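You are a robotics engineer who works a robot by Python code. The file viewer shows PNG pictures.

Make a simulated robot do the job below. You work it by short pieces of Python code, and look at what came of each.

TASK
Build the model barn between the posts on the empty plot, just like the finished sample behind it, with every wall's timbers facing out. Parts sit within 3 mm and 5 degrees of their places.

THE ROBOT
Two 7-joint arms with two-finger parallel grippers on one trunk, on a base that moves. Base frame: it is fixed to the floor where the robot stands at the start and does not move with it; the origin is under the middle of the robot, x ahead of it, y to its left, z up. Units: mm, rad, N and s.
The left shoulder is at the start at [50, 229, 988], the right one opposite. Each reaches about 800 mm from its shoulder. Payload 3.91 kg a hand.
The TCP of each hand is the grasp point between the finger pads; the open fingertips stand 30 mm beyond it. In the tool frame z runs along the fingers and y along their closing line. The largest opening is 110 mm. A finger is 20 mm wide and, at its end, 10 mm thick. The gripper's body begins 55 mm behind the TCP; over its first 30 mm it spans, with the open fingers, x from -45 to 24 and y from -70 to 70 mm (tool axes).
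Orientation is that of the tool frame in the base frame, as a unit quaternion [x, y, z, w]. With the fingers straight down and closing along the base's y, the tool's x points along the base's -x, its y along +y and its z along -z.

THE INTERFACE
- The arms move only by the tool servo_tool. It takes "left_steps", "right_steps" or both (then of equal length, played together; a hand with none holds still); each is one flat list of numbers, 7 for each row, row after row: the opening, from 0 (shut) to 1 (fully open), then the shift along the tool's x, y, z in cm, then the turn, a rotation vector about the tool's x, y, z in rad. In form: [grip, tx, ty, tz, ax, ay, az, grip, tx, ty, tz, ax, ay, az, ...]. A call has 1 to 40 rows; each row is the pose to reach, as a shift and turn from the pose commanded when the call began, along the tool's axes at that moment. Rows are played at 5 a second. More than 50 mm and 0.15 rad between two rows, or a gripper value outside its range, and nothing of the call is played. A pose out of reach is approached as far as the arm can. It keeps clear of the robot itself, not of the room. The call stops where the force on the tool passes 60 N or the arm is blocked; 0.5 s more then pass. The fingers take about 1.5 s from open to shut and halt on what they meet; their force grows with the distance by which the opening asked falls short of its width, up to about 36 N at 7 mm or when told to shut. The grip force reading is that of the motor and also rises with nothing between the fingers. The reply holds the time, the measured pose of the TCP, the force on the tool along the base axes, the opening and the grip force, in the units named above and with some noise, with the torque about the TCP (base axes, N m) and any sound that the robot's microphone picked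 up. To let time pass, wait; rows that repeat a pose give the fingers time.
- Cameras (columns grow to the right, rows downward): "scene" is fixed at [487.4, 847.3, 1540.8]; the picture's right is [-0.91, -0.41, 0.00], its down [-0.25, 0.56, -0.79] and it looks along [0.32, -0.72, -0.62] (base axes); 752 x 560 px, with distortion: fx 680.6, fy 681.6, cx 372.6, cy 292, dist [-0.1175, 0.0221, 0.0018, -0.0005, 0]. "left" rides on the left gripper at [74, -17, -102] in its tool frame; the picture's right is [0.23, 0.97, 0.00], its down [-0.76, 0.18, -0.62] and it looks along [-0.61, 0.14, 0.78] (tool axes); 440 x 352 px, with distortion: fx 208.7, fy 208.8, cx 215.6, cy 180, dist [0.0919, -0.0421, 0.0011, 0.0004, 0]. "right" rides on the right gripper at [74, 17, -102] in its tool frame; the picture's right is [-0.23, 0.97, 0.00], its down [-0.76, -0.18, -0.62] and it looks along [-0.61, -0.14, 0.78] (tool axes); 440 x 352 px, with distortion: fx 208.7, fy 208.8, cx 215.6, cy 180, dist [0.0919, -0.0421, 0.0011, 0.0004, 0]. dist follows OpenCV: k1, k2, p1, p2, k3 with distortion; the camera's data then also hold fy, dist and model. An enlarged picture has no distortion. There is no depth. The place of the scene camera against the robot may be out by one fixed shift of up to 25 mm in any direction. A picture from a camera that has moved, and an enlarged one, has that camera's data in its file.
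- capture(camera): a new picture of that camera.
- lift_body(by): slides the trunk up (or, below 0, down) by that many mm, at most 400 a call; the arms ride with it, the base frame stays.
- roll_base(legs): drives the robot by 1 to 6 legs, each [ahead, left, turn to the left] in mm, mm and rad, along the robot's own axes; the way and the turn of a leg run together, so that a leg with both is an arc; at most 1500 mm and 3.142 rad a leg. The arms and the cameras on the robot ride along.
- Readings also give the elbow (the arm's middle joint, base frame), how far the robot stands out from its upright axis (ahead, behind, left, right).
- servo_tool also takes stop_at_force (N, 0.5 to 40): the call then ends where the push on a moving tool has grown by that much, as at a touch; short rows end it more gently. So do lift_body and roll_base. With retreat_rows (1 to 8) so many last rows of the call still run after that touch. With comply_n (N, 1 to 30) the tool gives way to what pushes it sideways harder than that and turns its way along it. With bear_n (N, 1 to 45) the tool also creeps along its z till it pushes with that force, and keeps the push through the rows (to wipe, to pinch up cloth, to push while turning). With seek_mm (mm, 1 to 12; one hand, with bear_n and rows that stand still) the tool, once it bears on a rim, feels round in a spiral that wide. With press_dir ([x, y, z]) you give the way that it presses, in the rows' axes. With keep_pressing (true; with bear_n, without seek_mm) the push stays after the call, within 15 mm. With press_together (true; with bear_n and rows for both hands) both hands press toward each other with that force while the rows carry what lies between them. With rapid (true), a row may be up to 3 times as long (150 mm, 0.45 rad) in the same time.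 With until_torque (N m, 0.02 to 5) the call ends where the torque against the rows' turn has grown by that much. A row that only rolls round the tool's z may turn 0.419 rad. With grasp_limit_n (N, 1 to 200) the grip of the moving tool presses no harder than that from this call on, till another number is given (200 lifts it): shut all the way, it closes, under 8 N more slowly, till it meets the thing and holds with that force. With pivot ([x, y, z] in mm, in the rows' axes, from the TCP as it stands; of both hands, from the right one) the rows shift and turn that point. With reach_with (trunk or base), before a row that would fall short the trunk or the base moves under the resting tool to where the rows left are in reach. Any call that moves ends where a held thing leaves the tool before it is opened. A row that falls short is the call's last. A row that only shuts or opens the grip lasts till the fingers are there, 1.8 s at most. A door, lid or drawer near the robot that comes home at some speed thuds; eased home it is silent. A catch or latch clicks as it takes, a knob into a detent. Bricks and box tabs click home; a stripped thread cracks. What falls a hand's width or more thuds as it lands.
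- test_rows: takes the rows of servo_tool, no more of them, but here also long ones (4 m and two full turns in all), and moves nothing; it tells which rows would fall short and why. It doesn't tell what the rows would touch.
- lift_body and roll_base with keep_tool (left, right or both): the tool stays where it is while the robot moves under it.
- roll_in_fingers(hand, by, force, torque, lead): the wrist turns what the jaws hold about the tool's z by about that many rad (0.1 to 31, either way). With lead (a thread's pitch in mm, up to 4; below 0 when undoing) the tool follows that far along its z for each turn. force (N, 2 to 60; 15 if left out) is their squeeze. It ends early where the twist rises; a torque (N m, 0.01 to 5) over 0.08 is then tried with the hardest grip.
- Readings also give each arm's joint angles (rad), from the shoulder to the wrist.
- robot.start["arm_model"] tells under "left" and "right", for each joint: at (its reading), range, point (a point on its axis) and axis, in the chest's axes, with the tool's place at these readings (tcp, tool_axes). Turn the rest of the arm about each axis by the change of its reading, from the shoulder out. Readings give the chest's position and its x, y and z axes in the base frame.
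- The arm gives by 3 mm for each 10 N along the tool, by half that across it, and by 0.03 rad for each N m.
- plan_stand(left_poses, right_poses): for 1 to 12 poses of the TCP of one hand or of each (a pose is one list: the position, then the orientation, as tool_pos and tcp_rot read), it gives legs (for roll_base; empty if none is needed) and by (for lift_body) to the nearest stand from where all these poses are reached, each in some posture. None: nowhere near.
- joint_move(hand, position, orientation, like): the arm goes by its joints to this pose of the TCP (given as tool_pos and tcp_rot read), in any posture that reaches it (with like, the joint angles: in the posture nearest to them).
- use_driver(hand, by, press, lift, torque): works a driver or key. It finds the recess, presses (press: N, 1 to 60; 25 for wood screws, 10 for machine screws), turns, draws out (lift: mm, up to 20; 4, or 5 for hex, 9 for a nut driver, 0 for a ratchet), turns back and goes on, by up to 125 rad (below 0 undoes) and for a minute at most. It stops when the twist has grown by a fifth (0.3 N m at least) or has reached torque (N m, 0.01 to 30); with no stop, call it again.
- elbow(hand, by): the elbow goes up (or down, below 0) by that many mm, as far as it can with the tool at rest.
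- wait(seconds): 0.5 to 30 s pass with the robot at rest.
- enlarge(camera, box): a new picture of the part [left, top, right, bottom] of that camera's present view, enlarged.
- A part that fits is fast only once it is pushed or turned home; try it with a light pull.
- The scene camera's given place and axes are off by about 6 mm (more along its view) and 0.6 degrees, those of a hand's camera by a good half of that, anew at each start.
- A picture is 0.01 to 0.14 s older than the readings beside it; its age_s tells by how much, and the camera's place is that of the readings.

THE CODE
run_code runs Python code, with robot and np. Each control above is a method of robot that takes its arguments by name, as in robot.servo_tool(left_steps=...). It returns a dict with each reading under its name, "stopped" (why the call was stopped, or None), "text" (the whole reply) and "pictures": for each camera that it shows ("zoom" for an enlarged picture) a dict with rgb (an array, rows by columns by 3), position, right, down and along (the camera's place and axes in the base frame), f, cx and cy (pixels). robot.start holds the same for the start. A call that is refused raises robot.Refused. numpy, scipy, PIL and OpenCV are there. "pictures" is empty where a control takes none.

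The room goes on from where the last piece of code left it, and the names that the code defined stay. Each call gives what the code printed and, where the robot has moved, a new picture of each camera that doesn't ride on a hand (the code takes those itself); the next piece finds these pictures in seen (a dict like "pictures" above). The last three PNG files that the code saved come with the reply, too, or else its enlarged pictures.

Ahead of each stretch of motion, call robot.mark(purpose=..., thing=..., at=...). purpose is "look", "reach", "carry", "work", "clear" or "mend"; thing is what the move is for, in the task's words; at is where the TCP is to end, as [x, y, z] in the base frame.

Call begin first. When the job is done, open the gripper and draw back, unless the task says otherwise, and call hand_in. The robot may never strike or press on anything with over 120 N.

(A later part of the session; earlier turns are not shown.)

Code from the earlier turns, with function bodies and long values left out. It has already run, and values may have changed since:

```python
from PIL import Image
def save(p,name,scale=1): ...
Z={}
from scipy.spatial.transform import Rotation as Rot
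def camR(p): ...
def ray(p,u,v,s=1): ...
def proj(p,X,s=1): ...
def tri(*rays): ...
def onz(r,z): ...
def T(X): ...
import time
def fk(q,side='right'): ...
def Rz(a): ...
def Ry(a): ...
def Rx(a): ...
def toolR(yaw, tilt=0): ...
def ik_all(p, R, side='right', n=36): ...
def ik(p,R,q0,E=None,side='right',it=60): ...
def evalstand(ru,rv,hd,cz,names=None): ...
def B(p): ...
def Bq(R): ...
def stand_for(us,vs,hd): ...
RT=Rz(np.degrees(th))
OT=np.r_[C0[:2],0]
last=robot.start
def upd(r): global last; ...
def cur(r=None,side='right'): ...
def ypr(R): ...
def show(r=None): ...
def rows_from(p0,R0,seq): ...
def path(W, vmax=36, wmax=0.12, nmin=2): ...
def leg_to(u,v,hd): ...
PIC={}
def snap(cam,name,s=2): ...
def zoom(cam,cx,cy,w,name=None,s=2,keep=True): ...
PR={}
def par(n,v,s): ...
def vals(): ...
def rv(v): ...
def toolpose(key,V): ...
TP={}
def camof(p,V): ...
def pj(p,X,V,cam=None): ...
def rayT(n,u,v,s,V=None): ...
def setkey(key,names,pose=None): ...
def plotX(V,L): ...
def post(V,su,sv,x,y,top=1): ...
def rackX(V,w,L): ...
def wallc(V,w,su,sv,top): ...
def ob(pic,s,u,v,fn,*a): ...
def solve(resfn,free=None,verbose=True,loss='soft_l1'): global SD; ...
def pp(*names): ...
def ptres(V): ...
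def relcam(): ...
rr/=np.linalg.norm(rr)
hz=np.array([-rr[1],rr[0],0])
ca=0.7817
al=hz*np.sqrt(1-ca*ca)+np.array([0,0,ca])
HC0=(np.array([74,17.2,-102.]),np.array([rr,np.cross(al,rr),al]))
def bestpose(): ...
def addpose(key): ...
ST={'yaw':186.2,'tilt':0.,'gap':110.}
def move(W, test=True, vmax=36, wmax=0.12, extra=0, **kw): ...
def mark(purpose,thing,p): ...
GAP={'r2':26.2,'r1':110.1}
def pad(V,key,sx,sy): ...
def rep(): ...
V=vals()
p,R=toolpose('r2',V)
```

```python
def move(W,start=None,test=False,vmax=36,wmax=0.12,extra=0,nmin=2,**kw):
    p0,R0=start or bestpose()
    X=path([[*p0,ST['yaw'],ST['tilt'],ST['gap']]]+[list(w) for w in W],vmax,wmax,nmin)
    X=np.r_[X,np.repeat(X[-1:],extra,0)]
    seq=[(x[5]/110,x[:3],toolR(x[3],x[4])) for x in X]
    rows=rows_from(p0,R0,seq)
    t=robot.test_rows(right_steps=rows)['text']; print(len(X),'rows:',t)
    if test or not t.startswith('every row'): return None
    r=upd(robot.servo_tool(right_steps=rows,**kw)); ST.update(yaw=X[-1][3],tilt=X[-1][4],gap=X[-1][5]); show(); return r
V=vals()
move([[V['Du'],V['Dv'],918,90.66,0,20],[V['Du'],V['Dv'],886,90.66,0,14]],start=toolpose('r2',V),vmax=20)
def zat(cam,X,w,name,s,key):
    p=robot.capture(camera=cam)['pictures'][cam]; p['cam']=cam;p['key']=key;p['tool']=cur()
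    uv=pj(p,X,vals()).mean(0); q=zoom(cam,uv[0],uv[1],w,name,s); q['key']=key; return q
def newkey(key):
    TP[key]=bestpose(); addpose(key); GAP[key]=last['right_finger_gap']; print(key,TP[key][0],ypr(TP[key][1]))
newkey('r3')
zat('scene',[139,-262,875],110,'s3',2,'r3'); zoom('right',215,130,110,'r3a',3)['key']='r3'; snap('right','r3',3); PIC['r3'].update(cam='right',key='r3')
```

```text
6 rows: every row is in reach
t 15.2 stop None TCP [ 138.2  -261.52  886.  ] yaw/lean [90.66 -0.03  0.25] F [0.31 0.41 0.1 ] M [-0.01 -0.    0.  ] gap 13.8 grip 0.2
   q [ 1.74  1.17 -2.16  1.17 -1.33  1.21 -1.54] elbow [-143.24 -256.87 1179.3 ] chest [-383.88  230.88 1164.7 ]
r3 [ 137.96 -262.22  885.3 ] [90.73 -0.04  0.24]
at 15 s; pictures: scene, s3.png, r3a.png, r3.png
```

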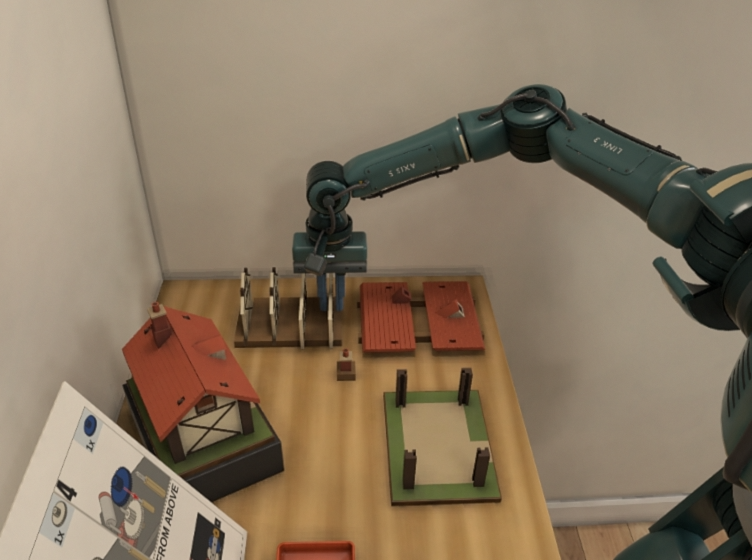

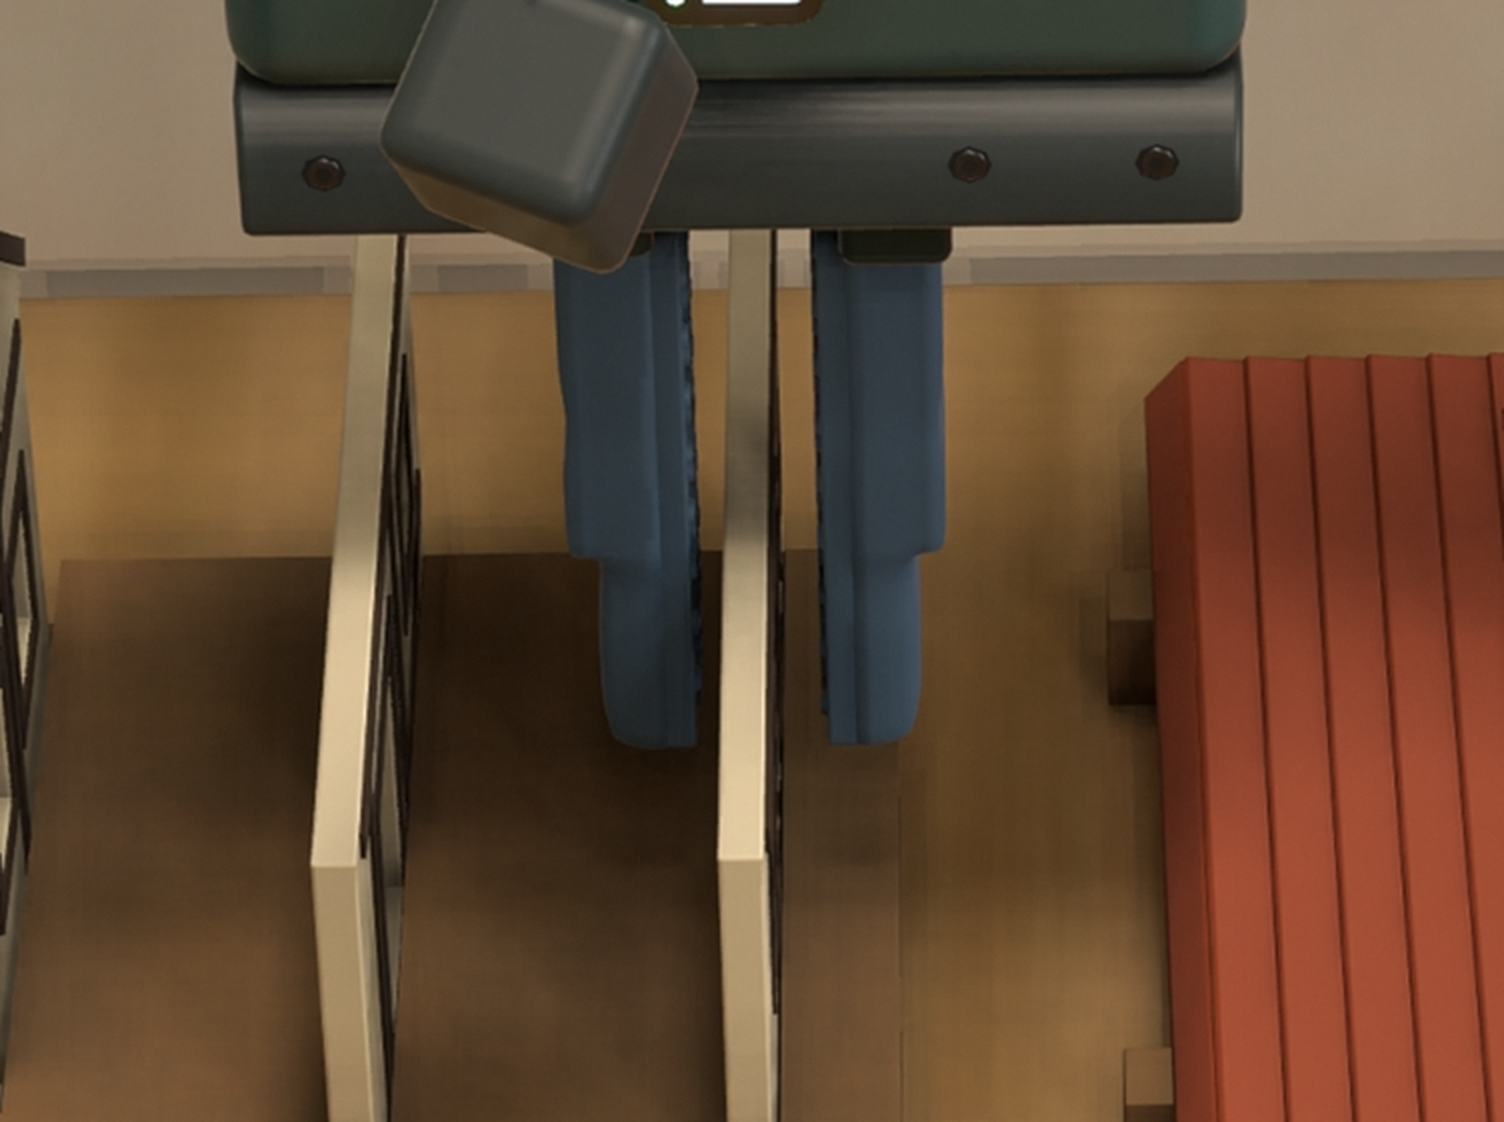

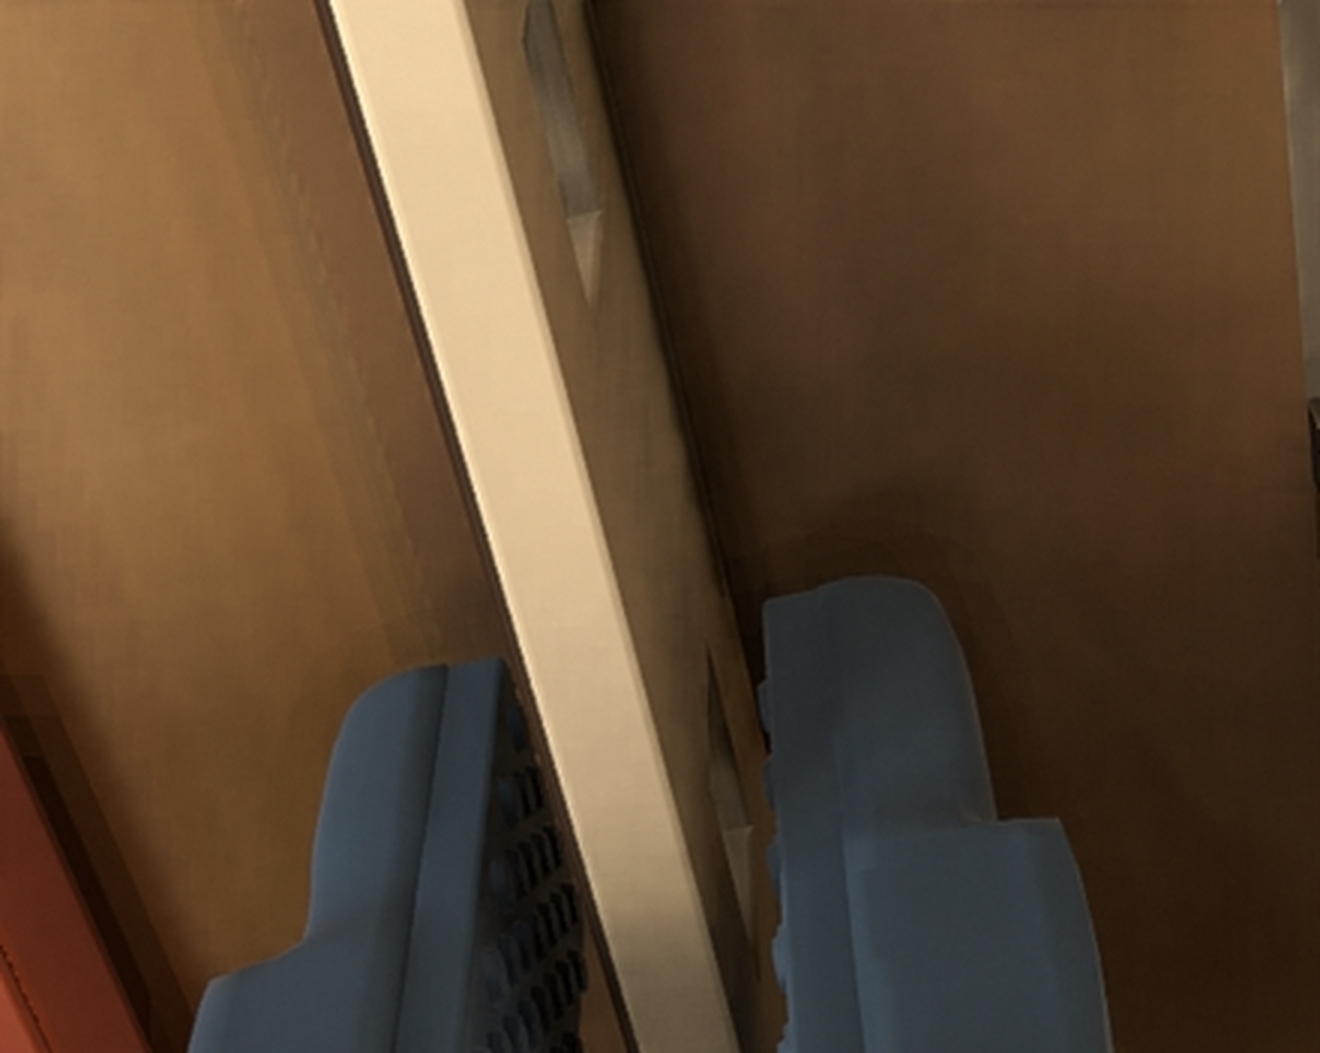

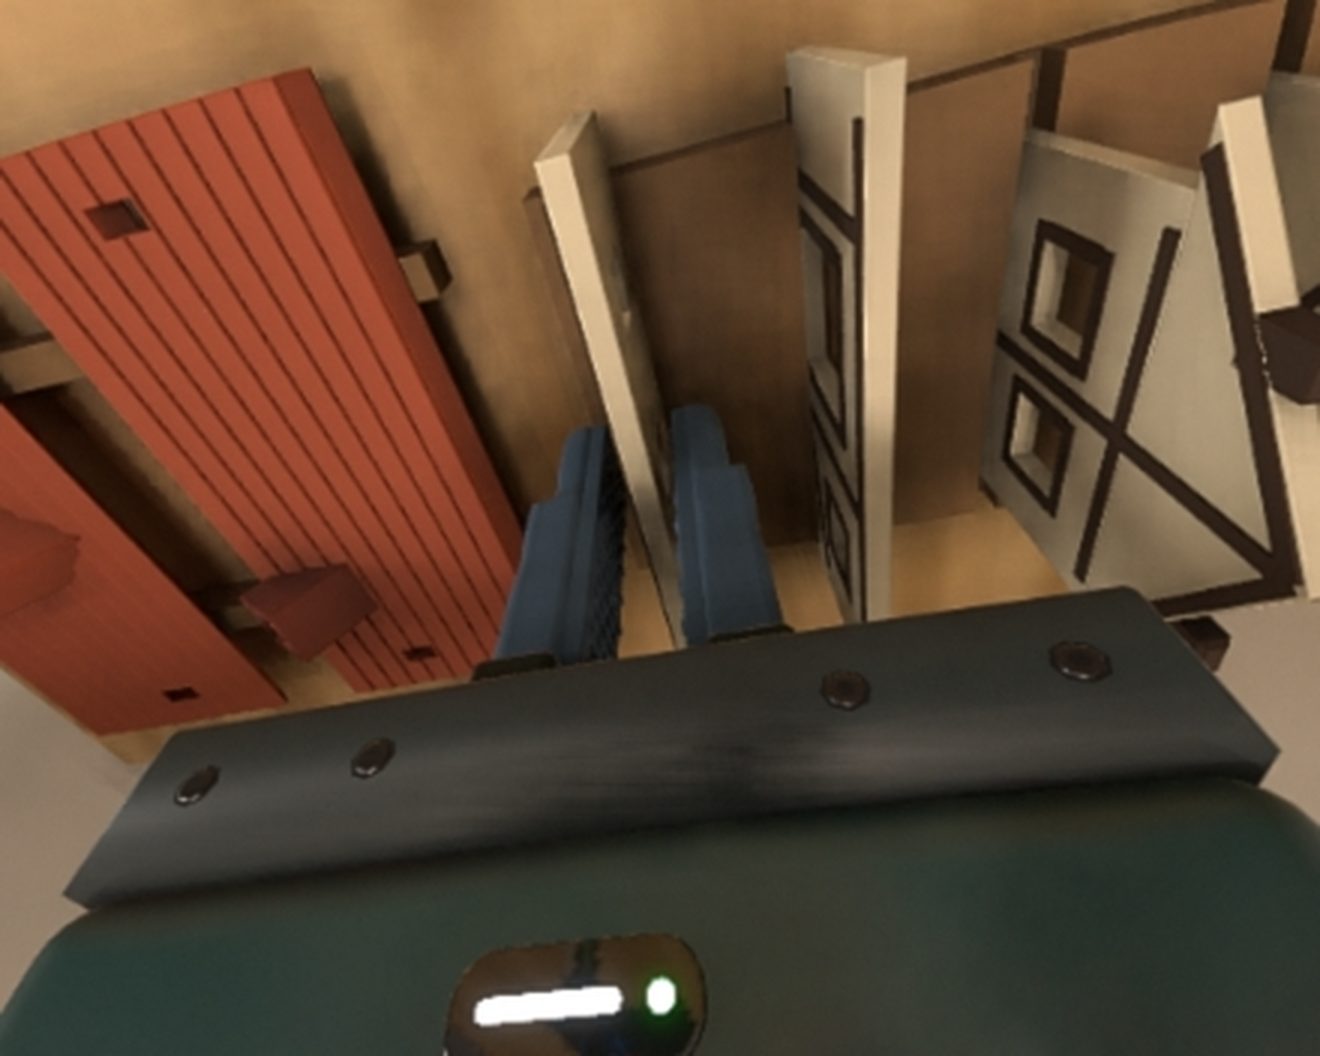

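```python
from scipy.spatial import ConvexHull
from scipy.ndimage import map_coordinates, gaussian_filter
from PIL import ImageDraw
def box(x0,x1,y0,y1,z0,z1): return np.array([[x,y,z] for x in (x0,x1) for y in (y0,y1) for z in (z0,z1)],float)
def prism_edges(A,Bb,bottom=True):
    n=len(A); E=[]
    for i in range(n):
        E.append([Bb[i],Bb[(i+1)%n]]); E.append([A[i],Bb[i]])
        if bottom: E.append([A[i],A[(i+1)%n]])
    return E
def g_plot(V,solid=False):
    a,b,h,g,H=[V[k] for k in 'abhgH']; E=[];S=[]
    ol=np.array([(h,h),(-h,h),(-h,g),(-g,g),(-g,-g),(g,-g),(g,-h),(h,-h)]); pl=np.array([(-h,-h),(-h,-g),(-g,-g),(-g,-h)])
    for su in (1,-1):
        for sv in (1,-1):
            m=np.array([su,sv,1])
            if solid:
                for bx in [box(a-g,a+h,b-g,b+h,0,H),box(a-h,a+h,b+g,b+h,0,H),box(a+g,a+h,b-h,b+h,0,H),box(a-h,a-g,b-h,b-g,0,H)]: S.append(bx*m)
            else:
                for o_ in (ol,pl):
                    A=np.c_[o_+[a,b],np.zeros(len(o_))]*m; E+=prism_edges(A,A+[0,0,H])
    if solid: return S
    fa,fb,p0,p1,ga,gb=[V[k] for k in ('fa','fb','p0','p1','ga','gb')]
    fl=[(-ga,p0),(-fa,p0),(-fa,-fb),(fa,-fb),(fa,fb),(-fa,fb),(-fa,p1),(-ga,p1)]
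    E+=[[(*fl[i],0),(*fl[i+1],0)] for i in range(7)]
    return np.array(E,float)
for n,v,s in [('fa',45,1),('fb',70.2,1),('p0',7,4),('p1',41,4),('ga',68,.01),('gb',93,.01)]: par(n,v,s)
def g_wall(V,solid=False):
    t,l,h=V['wt'],V['wl'],V['wh']
    if solid: return [box(-t,t,-l,l,0,h)]
    A=np.array([(t,l,0),(-t,l,0),(-t,-l,0),(t,-l,0)]); return np.array(prism_edges(A,A+[0,0,h]))
def g_hand(V,gap):
    g=gap/2; S=[box(-16,25,-71,71,-90,-54),box(-46,27,-62,62,-135,-84),box(-45,45,-45,45,-260,-130),box(-15,15,g-2,g+22,-55,-46),box(-15,15,-g-22,-g+2,-55,-46)]
    for s in (1,-1): S+= [box(-10.5,10.5,s*(g-.3),s*(g+12.5),0,30.6),box(-10.5,10.5,s*(g-.3),s*(g+17),-55,8)]
    return S
def g_pads(V,gap):
    E=[]
    for s in (1,-1):
        y=s*(gap/2+V['fy0'])
        for sx in (1,-1): E.append([(sx*V['fx'],y,V['fz']),(sx*V['fx'],y+s*3,V['fz'])])
    return np.array(E)
GEO={'plot':g_plot,'D':g_wall,'C':g_wall}
STATE={}   # key -> {body:(kind,prefix)}
NOW={'plot':('plot',''),'D':('rack','D'),'C':('rack','C')}
for k in ['r0','r1','r2','r3']: STATE[k]=dict(NOW)
for n in Z: PIC[n].setdefault('key','r0')
INH={}
def bodypose(V,st,key):
    kind,x=st
    if kind=='plot': return np.array([V['pu'],V['pv'],V['pz']]),Rz(V['pyaw'])
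    if kind=='rack': return np.array([V[x+'u'],V[x+'v'],V['rz']]),Rz(V[x+'yaw'])@Ry(V[x+'lean'])
    p0,R0=INH[x]; p=p0+np.array([V[x+k] for k in 'xyz']); R=rv([V[x+'r'+k] for k in 'xyz'])@R0
    if kind=='free': return p,R
    tp,tR=toolpose(key,V); return tp+tR@p,tR@R
def world_edges(V,key,bodies,cache=None):
    out=[]
    for b in bodies:
        p,R=bodypose(V,STATE[key][b],key)
        if cache is not None:
            if b not in cache: cache[b]=GEO[b](V)
            E=cache[b]
        else: E=GEO[b](V)
        out.append(E@R.T+p)
    return np.concatenate(out)
EXTRA=[]
def solids(V,key,cam):
    S=[]
    for b,st in STATE[key].items():
        p,R=bodypose(V,st,key); S+=[s@R.T+p for s in GEO[b](V,True)]
    if key in GAP:
        tp,tR=toolpose(key,V); H=g_hand(V,GAP[key])
        if cam=='scene': H+=[box(60,105,0,40,-135,-88),box(20,100,10,30,-180,-120)]
        S+=[s@tR.T+tp for s in H]
    S+=[box(122,300,-322,-206,815,837.5)]+EXTRA
    return [ConvexHull(s).equations for s in S]
def visible(c,X,EQ,tol=0.12):
    vis=np.ones(len(X),bool); D=X-c
    for eq in EQ:
        num=-(eq[:,:3]@c+eq[:,3]+tol); den=D@eq[:,:3].T
        with np.errstate(divide='ignore',invalid='ignore'): t=num/den
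        t0=np.where(den<0,t,-np.inf).max(1); t1=np.where(den>0,t,np.inf).min(1)
        vis&=~((t0<t1)&(t0<1)&(t1>0))
    return vis
MEAS={}
def measure(n,bodies=None,rad=3,step=9,thr=5,maxn=14):
    p=PIC[n]; key=p['key']; V=vals(); bodies=bodies or list(STATE[key]); cam=camof(p,V)
    E=world_edges(V,key,bodies); EQ=solids(V,key,p['cam']); Hh,Ww=p['rgb'].shape[:2]
    ids=[];ts=[]
    tt=np.linspace(0,1,201)
    for i,(A,Bb) in enumerate(E):
        X=A+tt[:,None]*(Bb-A); ok=((X-cam[0])@cam[1][2]>20)
        if not ok.any(): continue
        uv=pj(p,X,V,cam); ok&=(uv[:,0]>rad+3)&(uv[:,0]<Ww-rad-4)&(uv[:,1]>rad+3)&(uv[:,1]<Hh-rad-4)
        if p.get('dist') is not None:
            q=(X-cam[0])@cam[1].T; ok&=np.hypot(q[:,0],q[:,1])<1.35*q[:,2]
        if not ok.any(): continue
        ok[ok]=visible(cam[0],X[ok],EQ)
        s=np.r_[0,np.cumsum(np.linalg.norm(np.diff(uv,axis=0),axis=1))]
        bad=np.r_[-0.0,s[~ok],s[-1]]; good=np.where(ok&(np.abs(s[:,None]-bad).min(1)>3))[0]
        if len(good)==0: continue
        Lv=len(good)/200*s[-1]; m=int(np.clip(np.ceil(Lv/step),1,maxn))
        for j in good[((np.arange(m)+.5)/m*len(good)).astype(int)]: ids.append(i); ts.append(tt[j])
    if not ids: MEAS.pop(n,None); return 0
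    ids=np.array(ids);ts=np.array(ts); X=E[ids,0]+ts[:,None]*(E[ids,1]-E[ids,0])
    uv=pj(p,X,V,cam); tg=pj(p,X+1e-3*(E[ids,1]-E[ids,0]),V,cam)-uv; tg/=np.linalg.norm(tg,axis=1)[:,None]; nr=np.c_[-tg[:,1],tg[:,0]]
    if 'sm' not in p: p['sm']=gaussian_filter(p['rgb'].astype(float),(0.6,0.6,0))
    off=np.arange(-rad-1,rad+1.01,0.25); P=uv[:,None,None]+off[None,:,None,None]*nr[:,None,None]+np.arange(-2,3)[None,None,:,None]*tg[:,None,None]
    I=np.stack([map_coordinates(p['sm'][:,:,c],[P[...,1],P[...,0]],order=1,mode='nearest').mean(2) for c in range(3)],-1)
    G=np.linalg.norm(I[:,4:]-I[:,:-4],axis=2); og=off[2:-2]; G=gaussian_filter(G,(0,1.2))
    pk=(G[:,1:-1]>=G[:,:-2])&(G[:,1:-1]>G[:,2:])&(G[:,1:-1]>thr); sc_=np.where(pk,np.sqrt(G[:,1:-1])*np.exp(-0.5*(og[1:-1]/(0.6*rad))**2),0)
    j=sc_.argmax(1)+1; ok=sc_.max(1)>0; ar=np.arange(len(j))
    d=og[j]+0.25*0.5*(G[ar,j-1]-G[ar,j+1])/np.minimum(G[ar,j-1]-2*G[ar,j]+G[ar,j+1],-1e-9)
    MEAS[n]=dict(bodies=bodies,ids=ids[ok],ts=ts[ok],obs=(uv+d[:,None]*nr)[ok],nr=nr[ok],sig=(0.45+4/G[ar,j])[ok]); return ok.sum()
def edgeres(V,names,raw=False):
    out=[];cache={}
    for n in names:
        if n not in MEAS: continue
        m=MEAS[n];p=PIC[n]; E=world_edges(V,p['key'],m['bodies'],cache); X=E[m['ids'],0]+m['ts'][:,None]*(E[m['ids'],1]-E[m['ids'],0])
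        r=((pj(p,X,V)-m['obs'])*m['nr']).sum(1); out.append(r if raw else r/m['sig'])
    return np.concatenate(out)
def gn(resfn,free,it=4):
    names=[k for k in PR if k in free]; sg=np.array([PR[k][2] for k in names]); mu=np.array([PR[k][1] for k in names]); V=vals()
    x=(np.array([V[k] for k in names])-mu)/sg
    def f(x): V.update(zip(names,mu+x*sg)); return resfn(V)
    for i in range(it):
        r=f(x)
        if i%2==0: J=np.array([(f(x+1e-3*e)-r)/1e-3 for e in np.eye(len(x))]).T
        dx=np.zeros(len(x))
        for k in range(6):
            rr_=r+J@dx; w=1/(1+(rr_/(1.5 if i or k>2 else 6))**2); A=J.T@(J*w[:,None])+np.eye(len(x)); dx=-np.linalg.solve(A,J.T@(w*r)+x)
        x=x+dx
    for k,v,s in zip(names,mu+x*sg,np.sqrt(np.diag(np.linalg.inv(A)))*sg): PR[k][0]=v; SD[k]=s
def overlay(n,s=3,bodies=None,out=None):
    p=PIC[n];V=vals();key=p['key'];cam=camof(p,V); E=world_edges(V,key,bodies or list(STATE[key])); EQ=solids(V,key,p['cam'])
    im=Image.fromarray(p['rgb']); im=im.resize((im.width*s,im.height*s),Image.LANCZOS); d=ImageDraw.Draw(im)
    for A,Bb in E:
        m=max(3,int(np.linalg.norm(Bb-A)*2)); X=A+np.linspace(0,1,m)[:,None]*(Bb-A); q=(X-cam[0])@cam[1].T; X=X[(q[:,2]>10)&(np.hypot(q[:,0],q[:,1])<1.4*q[:,2])]
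        if len(X)==0: continue
        for u,v in (pj(p,X,V,cam)[visible(cam[0],X,EQ)]+.5)*s-.5: d.ellipse([u-.7,v-.7,u+.7,v+.7],fill=(0,255,255))
    im.save((out or n+'_ov')+'.png')
def nk(key): return ['n'+key+k for k in ('x','y','z','rx','ry','rz')]
def pk6(x): return [x+k for k in ('x','y','z','rx','ry','rz')]
zoom('right',240,55,130,'r3b',0)['key']='r3'
ob('s3',2,696,746,pad,'r3',1,1);ob('s3',2,830,743,pad,'r3',1,-1);ob('r3a',3,501,656,pad,'r3',1,-1);ob('r3a',3,765,601,pad,'r3',1,1)
for q in [(534,163,'D',-1,1,1),(568,153,'D',1,1,1),(866,68,'C',-1,1,1),(906,57,'C',1,1,1)]: ob('r3',3,q[0],q[1],wallc,*q[2:])
gn(ptres,nk('r3'))
V=vals()
for q in [(635,350),(817,324),(591,212),(777,186)]: print(onz(rayT('r1plot',*q,3),V['pz'])-[V['pu'],V['pv'],0])
overlay('r1plot'); overlay('r3b'); overlay('postN',2)
```

```text
[-45.31   1.28 828.65]
[-45.79  37.75 828.65]
[-70.2    1.28 828.65]
[-70.44  37.43 828.65]
at 15 s; pictures: r1plot_ov.png, r3b_ov.png, postN_ov.png
```

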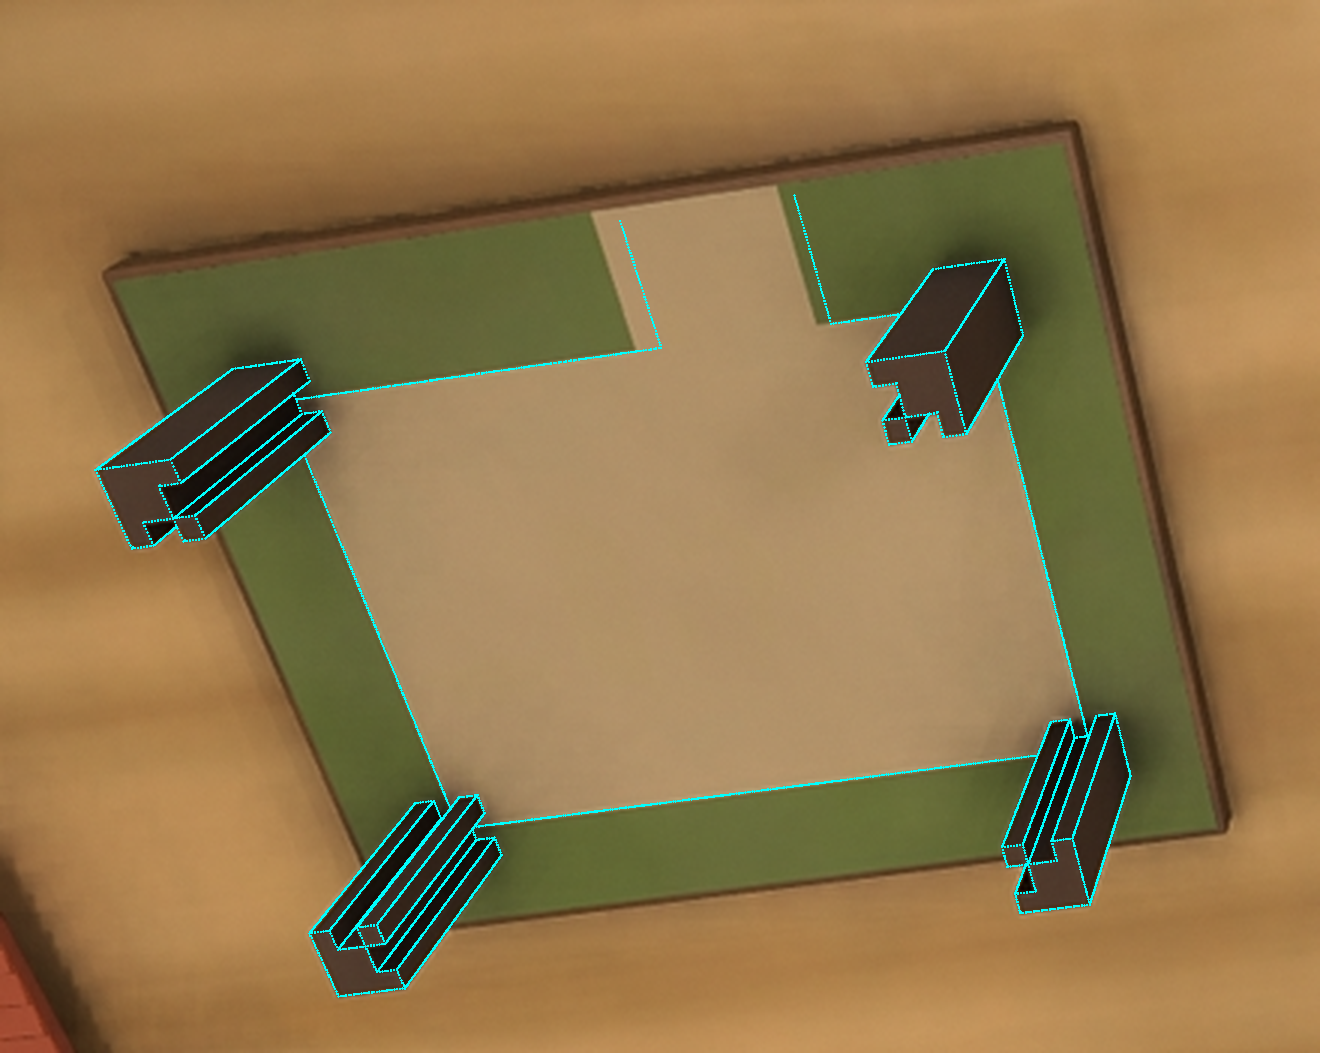

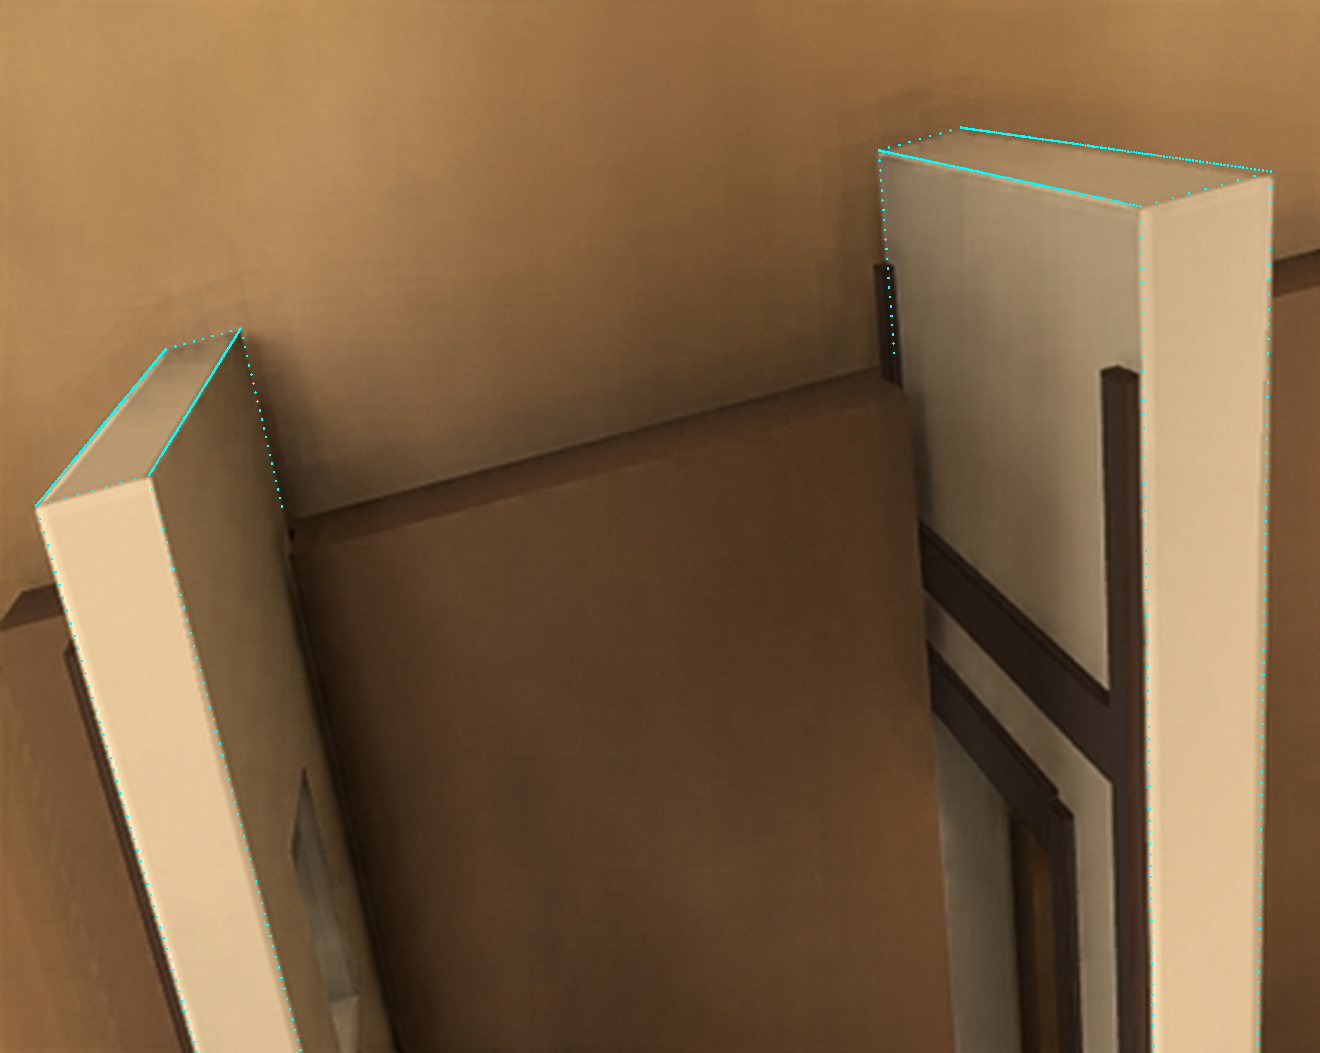

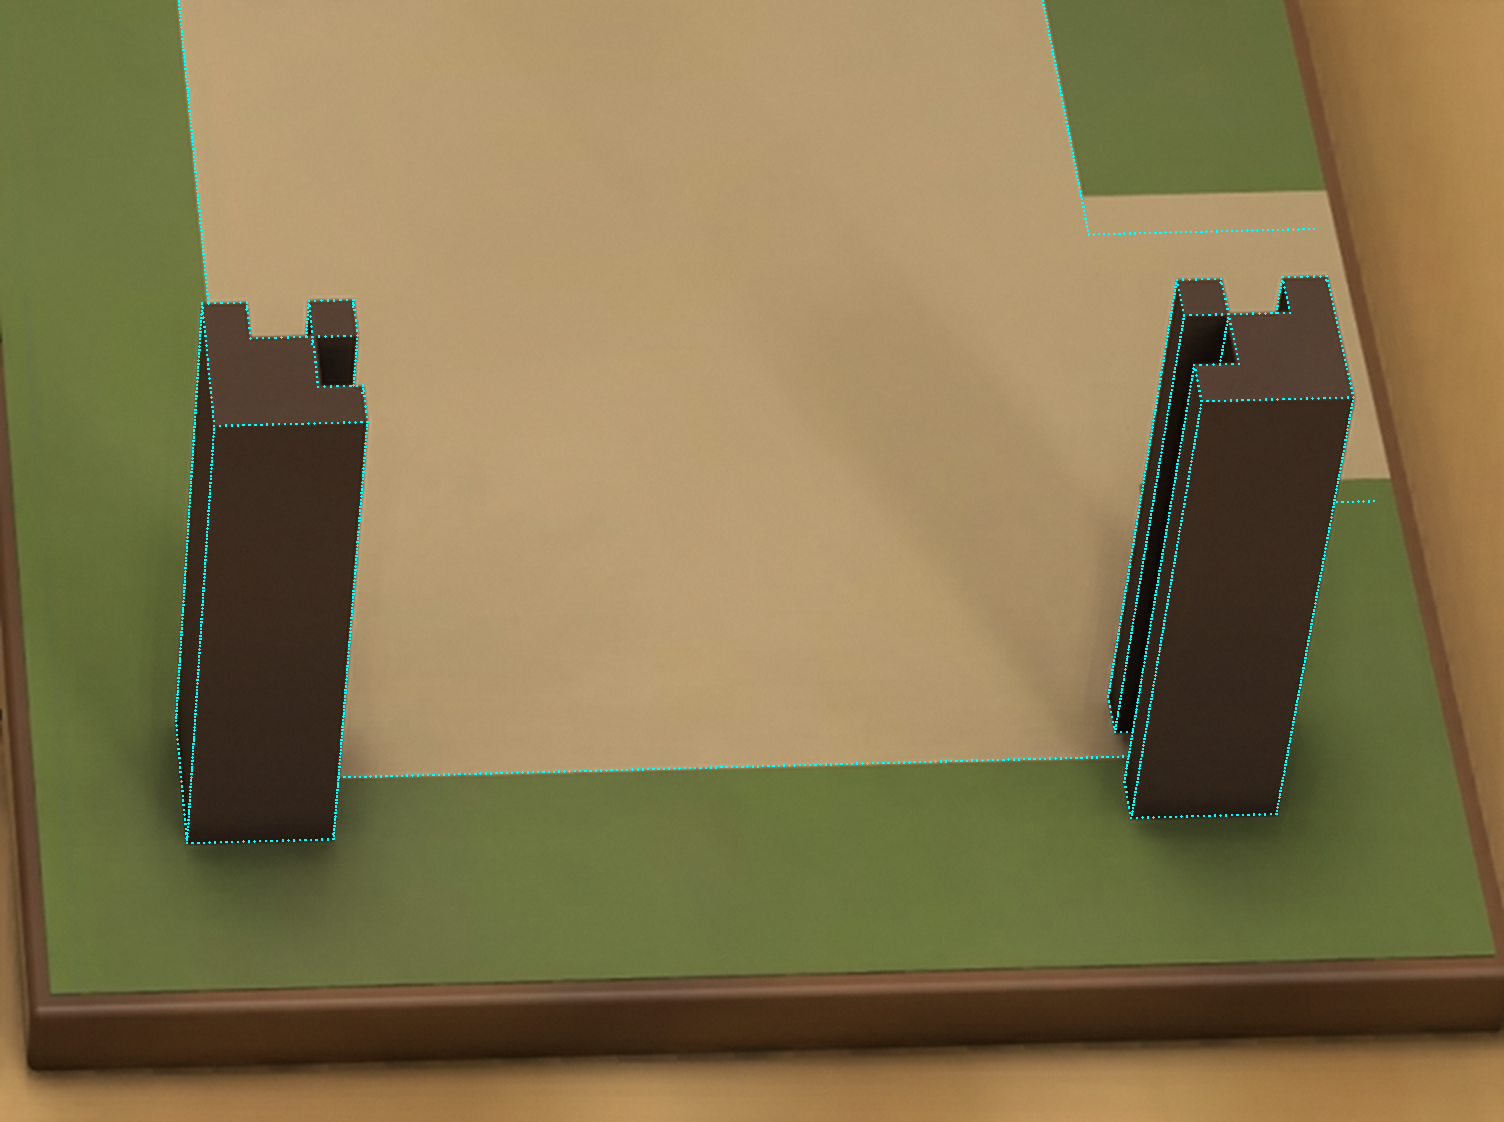

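```python
par('p0',1.8,1);par('p1',38.2,1)
ALL=['postN','postF','r1plot','rack2','r1rack','r2a','r2b','s2','s3','r3a','r3b']
for it in range(2):
    print([measure(n,rad=3 if it==0 else 2) for n in ALL])
    t0=time.time(); gn(lambda V:np.r_[edgeres(V,ALL),ptres(V)*0.6],list(PR)); print(time.time()-t0)
rep(); pp('fa','fb','p0','p1'); pp(*nk('r3'))
print([(n,round(float(np.median(np.abs(edgeres(vals(),[n],True)))),2)) for n in ALL])
V=vals(); p,R=toolpose('r3',V); print(p,ypr(R)); print('wall top centre in tool',R.T@(rackX(V,'D',[0,0,V['wh']])[0]-p))
zoom('right',375,115,130,'r3g',3)['key']='r3'; save(PIC['r2g'],'r2g.png',3)
```

```text
[np.int64(250), np.int64(316), np.int64(265), np.int64(160), np.int64(105), np.int64(100), np.int64(57), np.int64(89), np.int64(131), np.int64(28), np.int64(111)]
2.589916467666626
[np.int64(250), np.int64(298), np.int64(264), np.int64(160), np.int64(105), np.int64(99), np.int64(57), np.int64(89), np.int64(129), np.int64(28), np.int64(111)]
2.24092960357666
scx=-3.05±1.07  scy=-0.67±0.90  scz=9.48±1.11  scrx=-0.0066±0.0005  scry=0.0126±0.0002  scrz=0.0019±0.0013
hcx=2.56±0.22  hcy=0.40±0.15  hcz=-1.78±0.73  hcrx=-0.0001±0.0008  hcry=0.0038±0.0007  hcrz=-0.0029±0.0013
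pu=-9.09±0.40  pv=-4.16±0.37  pz=828.73±0.83  pyaw=0.67±0.08  a=45.08±0.05  b=70.18±0.08  h=6.99±0.01  g=2.82±0.01  H=61.99±0.09
wt=2.53±0.01  wl=66.78±0.09  wh=60.27±0.12  rz=824.73±0.82  fx=9.65±0.09  fy0=0.95±0.07  fz=30.13±0.68
Du=139.06±0.38  Dv=-262.76±0.43  Dyaw=0.68±0.08  Dlean=0.04±0.03  Cu=184.22±0.39  Cv=-262.26±0.45  Cyaw=0.69±0.08  Clean=-0.01±0.03
fa=45.10±0.05  fb=70.20±0.08  p0=1.96±0.04  p1=38.12±0.09
nr3x=-0.10±0.37  nr3y=0.17±0.37  nr3z=-0.28±0.35  nr3rx=0.0003±0.0008  nr3ry=-0.0007±0.0008  nr3rz=-0.0002±0.0007
[('postN', 0.14), ('postF', 0.14), ('r1plot', 0.1), ('rack2', 0.17), ('r1rack', 0.26), ('r2a', 0.11), ('r2b', 0.12), ('s2', 0.36), ('s3', 0.14), ('r3a', 0.1), ('r3b', 0.18)]
[ 137.85 -262.05  885.02] [90.71 -0.08  0.22]
wall top centre in tool [-0.72  1.24  0.02]
at 15 s; pictures: r3g.png, r2g.png
```

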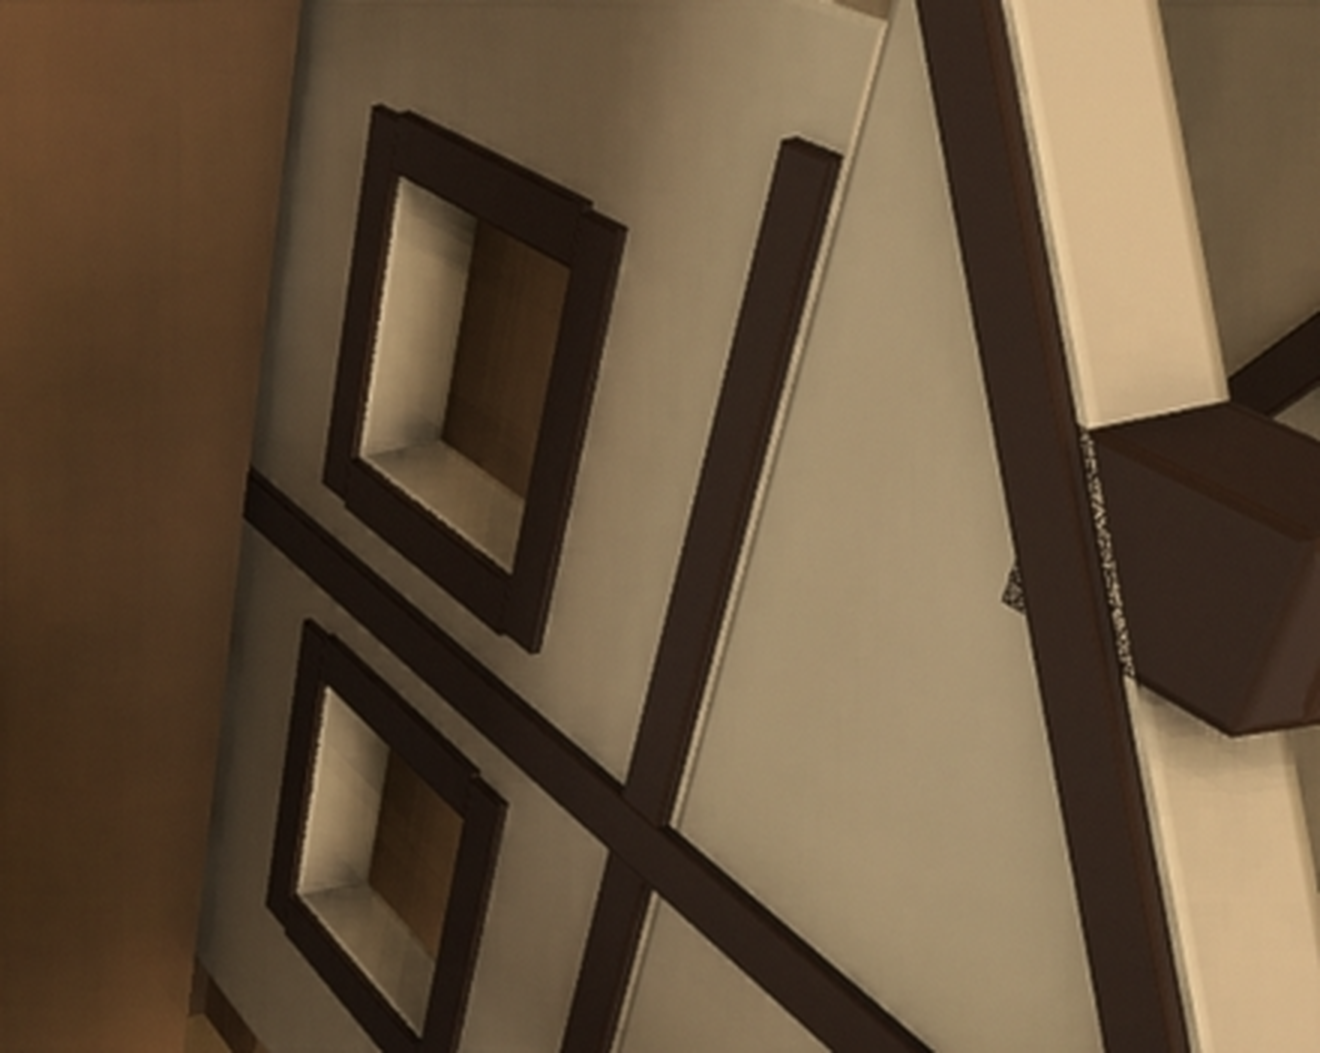

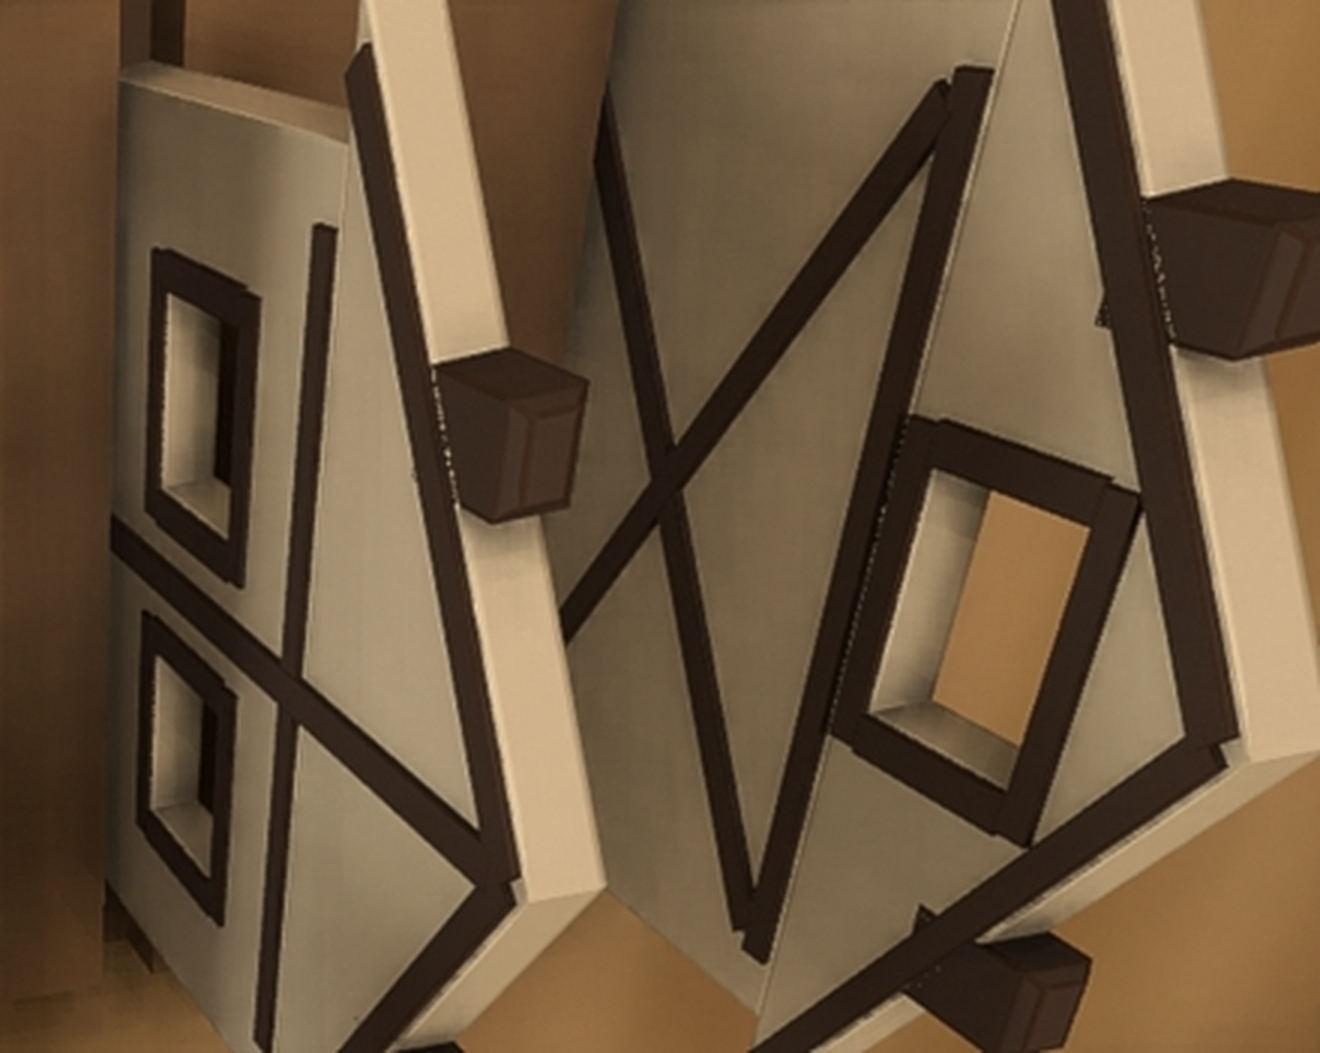

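```python
def steps(seq,start=None,**kw):
    # seq: (gap_mm, shift in table axes, turn in table axes [deg rotvec]) from the pose commanded now
    p0,R0=start or cur()
    rows=rows_from(p0,R0,[(g/110,p0+np.array(d,float),rv(np.radians(w))@R0) for g,d,w in seq])
    r=upd(robot.servo_tool(right_steps=rows,**kw)); ST['gap']=seq[-1][0]; show(); return r
z3=[0,0,0]
steps([(10,[1.2,0,0],z3),(0,[1.2,0,0],z3),(0,[1.2,0,0],z3)])
newkey('r4'); STATE['r4']=dict(NOW)
def hold(part,key,tag,sig=(0.5,0.5,0.5,0.005,0.005,0.005),frm=None):
    V=vals(); p,R=bodypose(V,NOW[part],frm or key); tp,tR=toolpose(key,V)
    INH[tag]=(tR.T@(p-tp),tR.T@R)
    for k,s in zip(pk6(tag),sig): par(k,0,s)
    NOW[part]=('held',tag); STATE[key][part]=NOW[part]
def look(key,specs):
    ns=[]
    for i,(cam,X,w) in enumerate(specs):
        n=f'{key}_{i}'; ns.append(n)
        if len(X)==2: zoom(cam,X[0],X[1],w,n,0)['key']=key
        else: zat(cam,X,w,n,0,key)
    return ns
def fit(ns,free,rads=(8,4,2.5),extra=None):
    for rad in rads:
        c=[int(measure(n,rad=rad)) for n in ns]
        gn(lambda V:np.r_[edgeres(V,ns),extra(V)] if extra else edgeres(V,ns),free,it=2)
    print('edges',c,[round(float(np.median(np.abs(edgeres(vals(),[n],True)))),2) for n in ns if n in MEAS])
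def inhand(tag):
    V=vals(); p0,R0=INH[tag]; return p0+np.array([V[tag+k] for k in 'xyz']), rv([V[tag+'r'+k] for k in 'xyz'])@R0
hold('D','r4','hD',sig=(1,1,1,.01,.01,.01))
n4=look('r4',[('scene',[139,-250,870],110),('right',(240,55),130),('right',(215,130),110)])
fit(n4,nk('r4')+pk6('hD'))
p,R=toolpose('r4',vals()); print(p,ypr(R)); print(inhand('hD')[0]); print(inhand('hD')[1]*1000)
overlay(n4[0],2);overlay(n4[2],3)
```

```text
t 16.0 stop None TCP [ 140.31 -261.77  886.1 ] yaw/lean [90.66 -0.03  0.25] F [0.49 0.54 0.8 ] M [-0.02  0.02 -0.03] gap 4.4 grip 35.9
   q [ 1.74  1.16 -2.15  1.16 -1.33  1.21 -1.54] elbow [-141.25 -250.73 1176.6 ] chest [-383.88  230.88 1164.7 ]
r4 [ 139.84 -261.58  885.8 ] [90.74 -0.04  0.24]
edges [120, 110, 28] [0.12, 0.14, 0.07]
[ 139.37 -262.3   884.93] [90.75 -0.05  0.2 ]
[-0.33 -0.01 60.5 ]
[[  -0.5   999.99   -4.81]
 [1000.      0.5    -0.73]
 [  -0.73   -4.82 -999.99]]
at 16 s; pictures: scene, r4_0_ov.png, r4_2_ov.png
```

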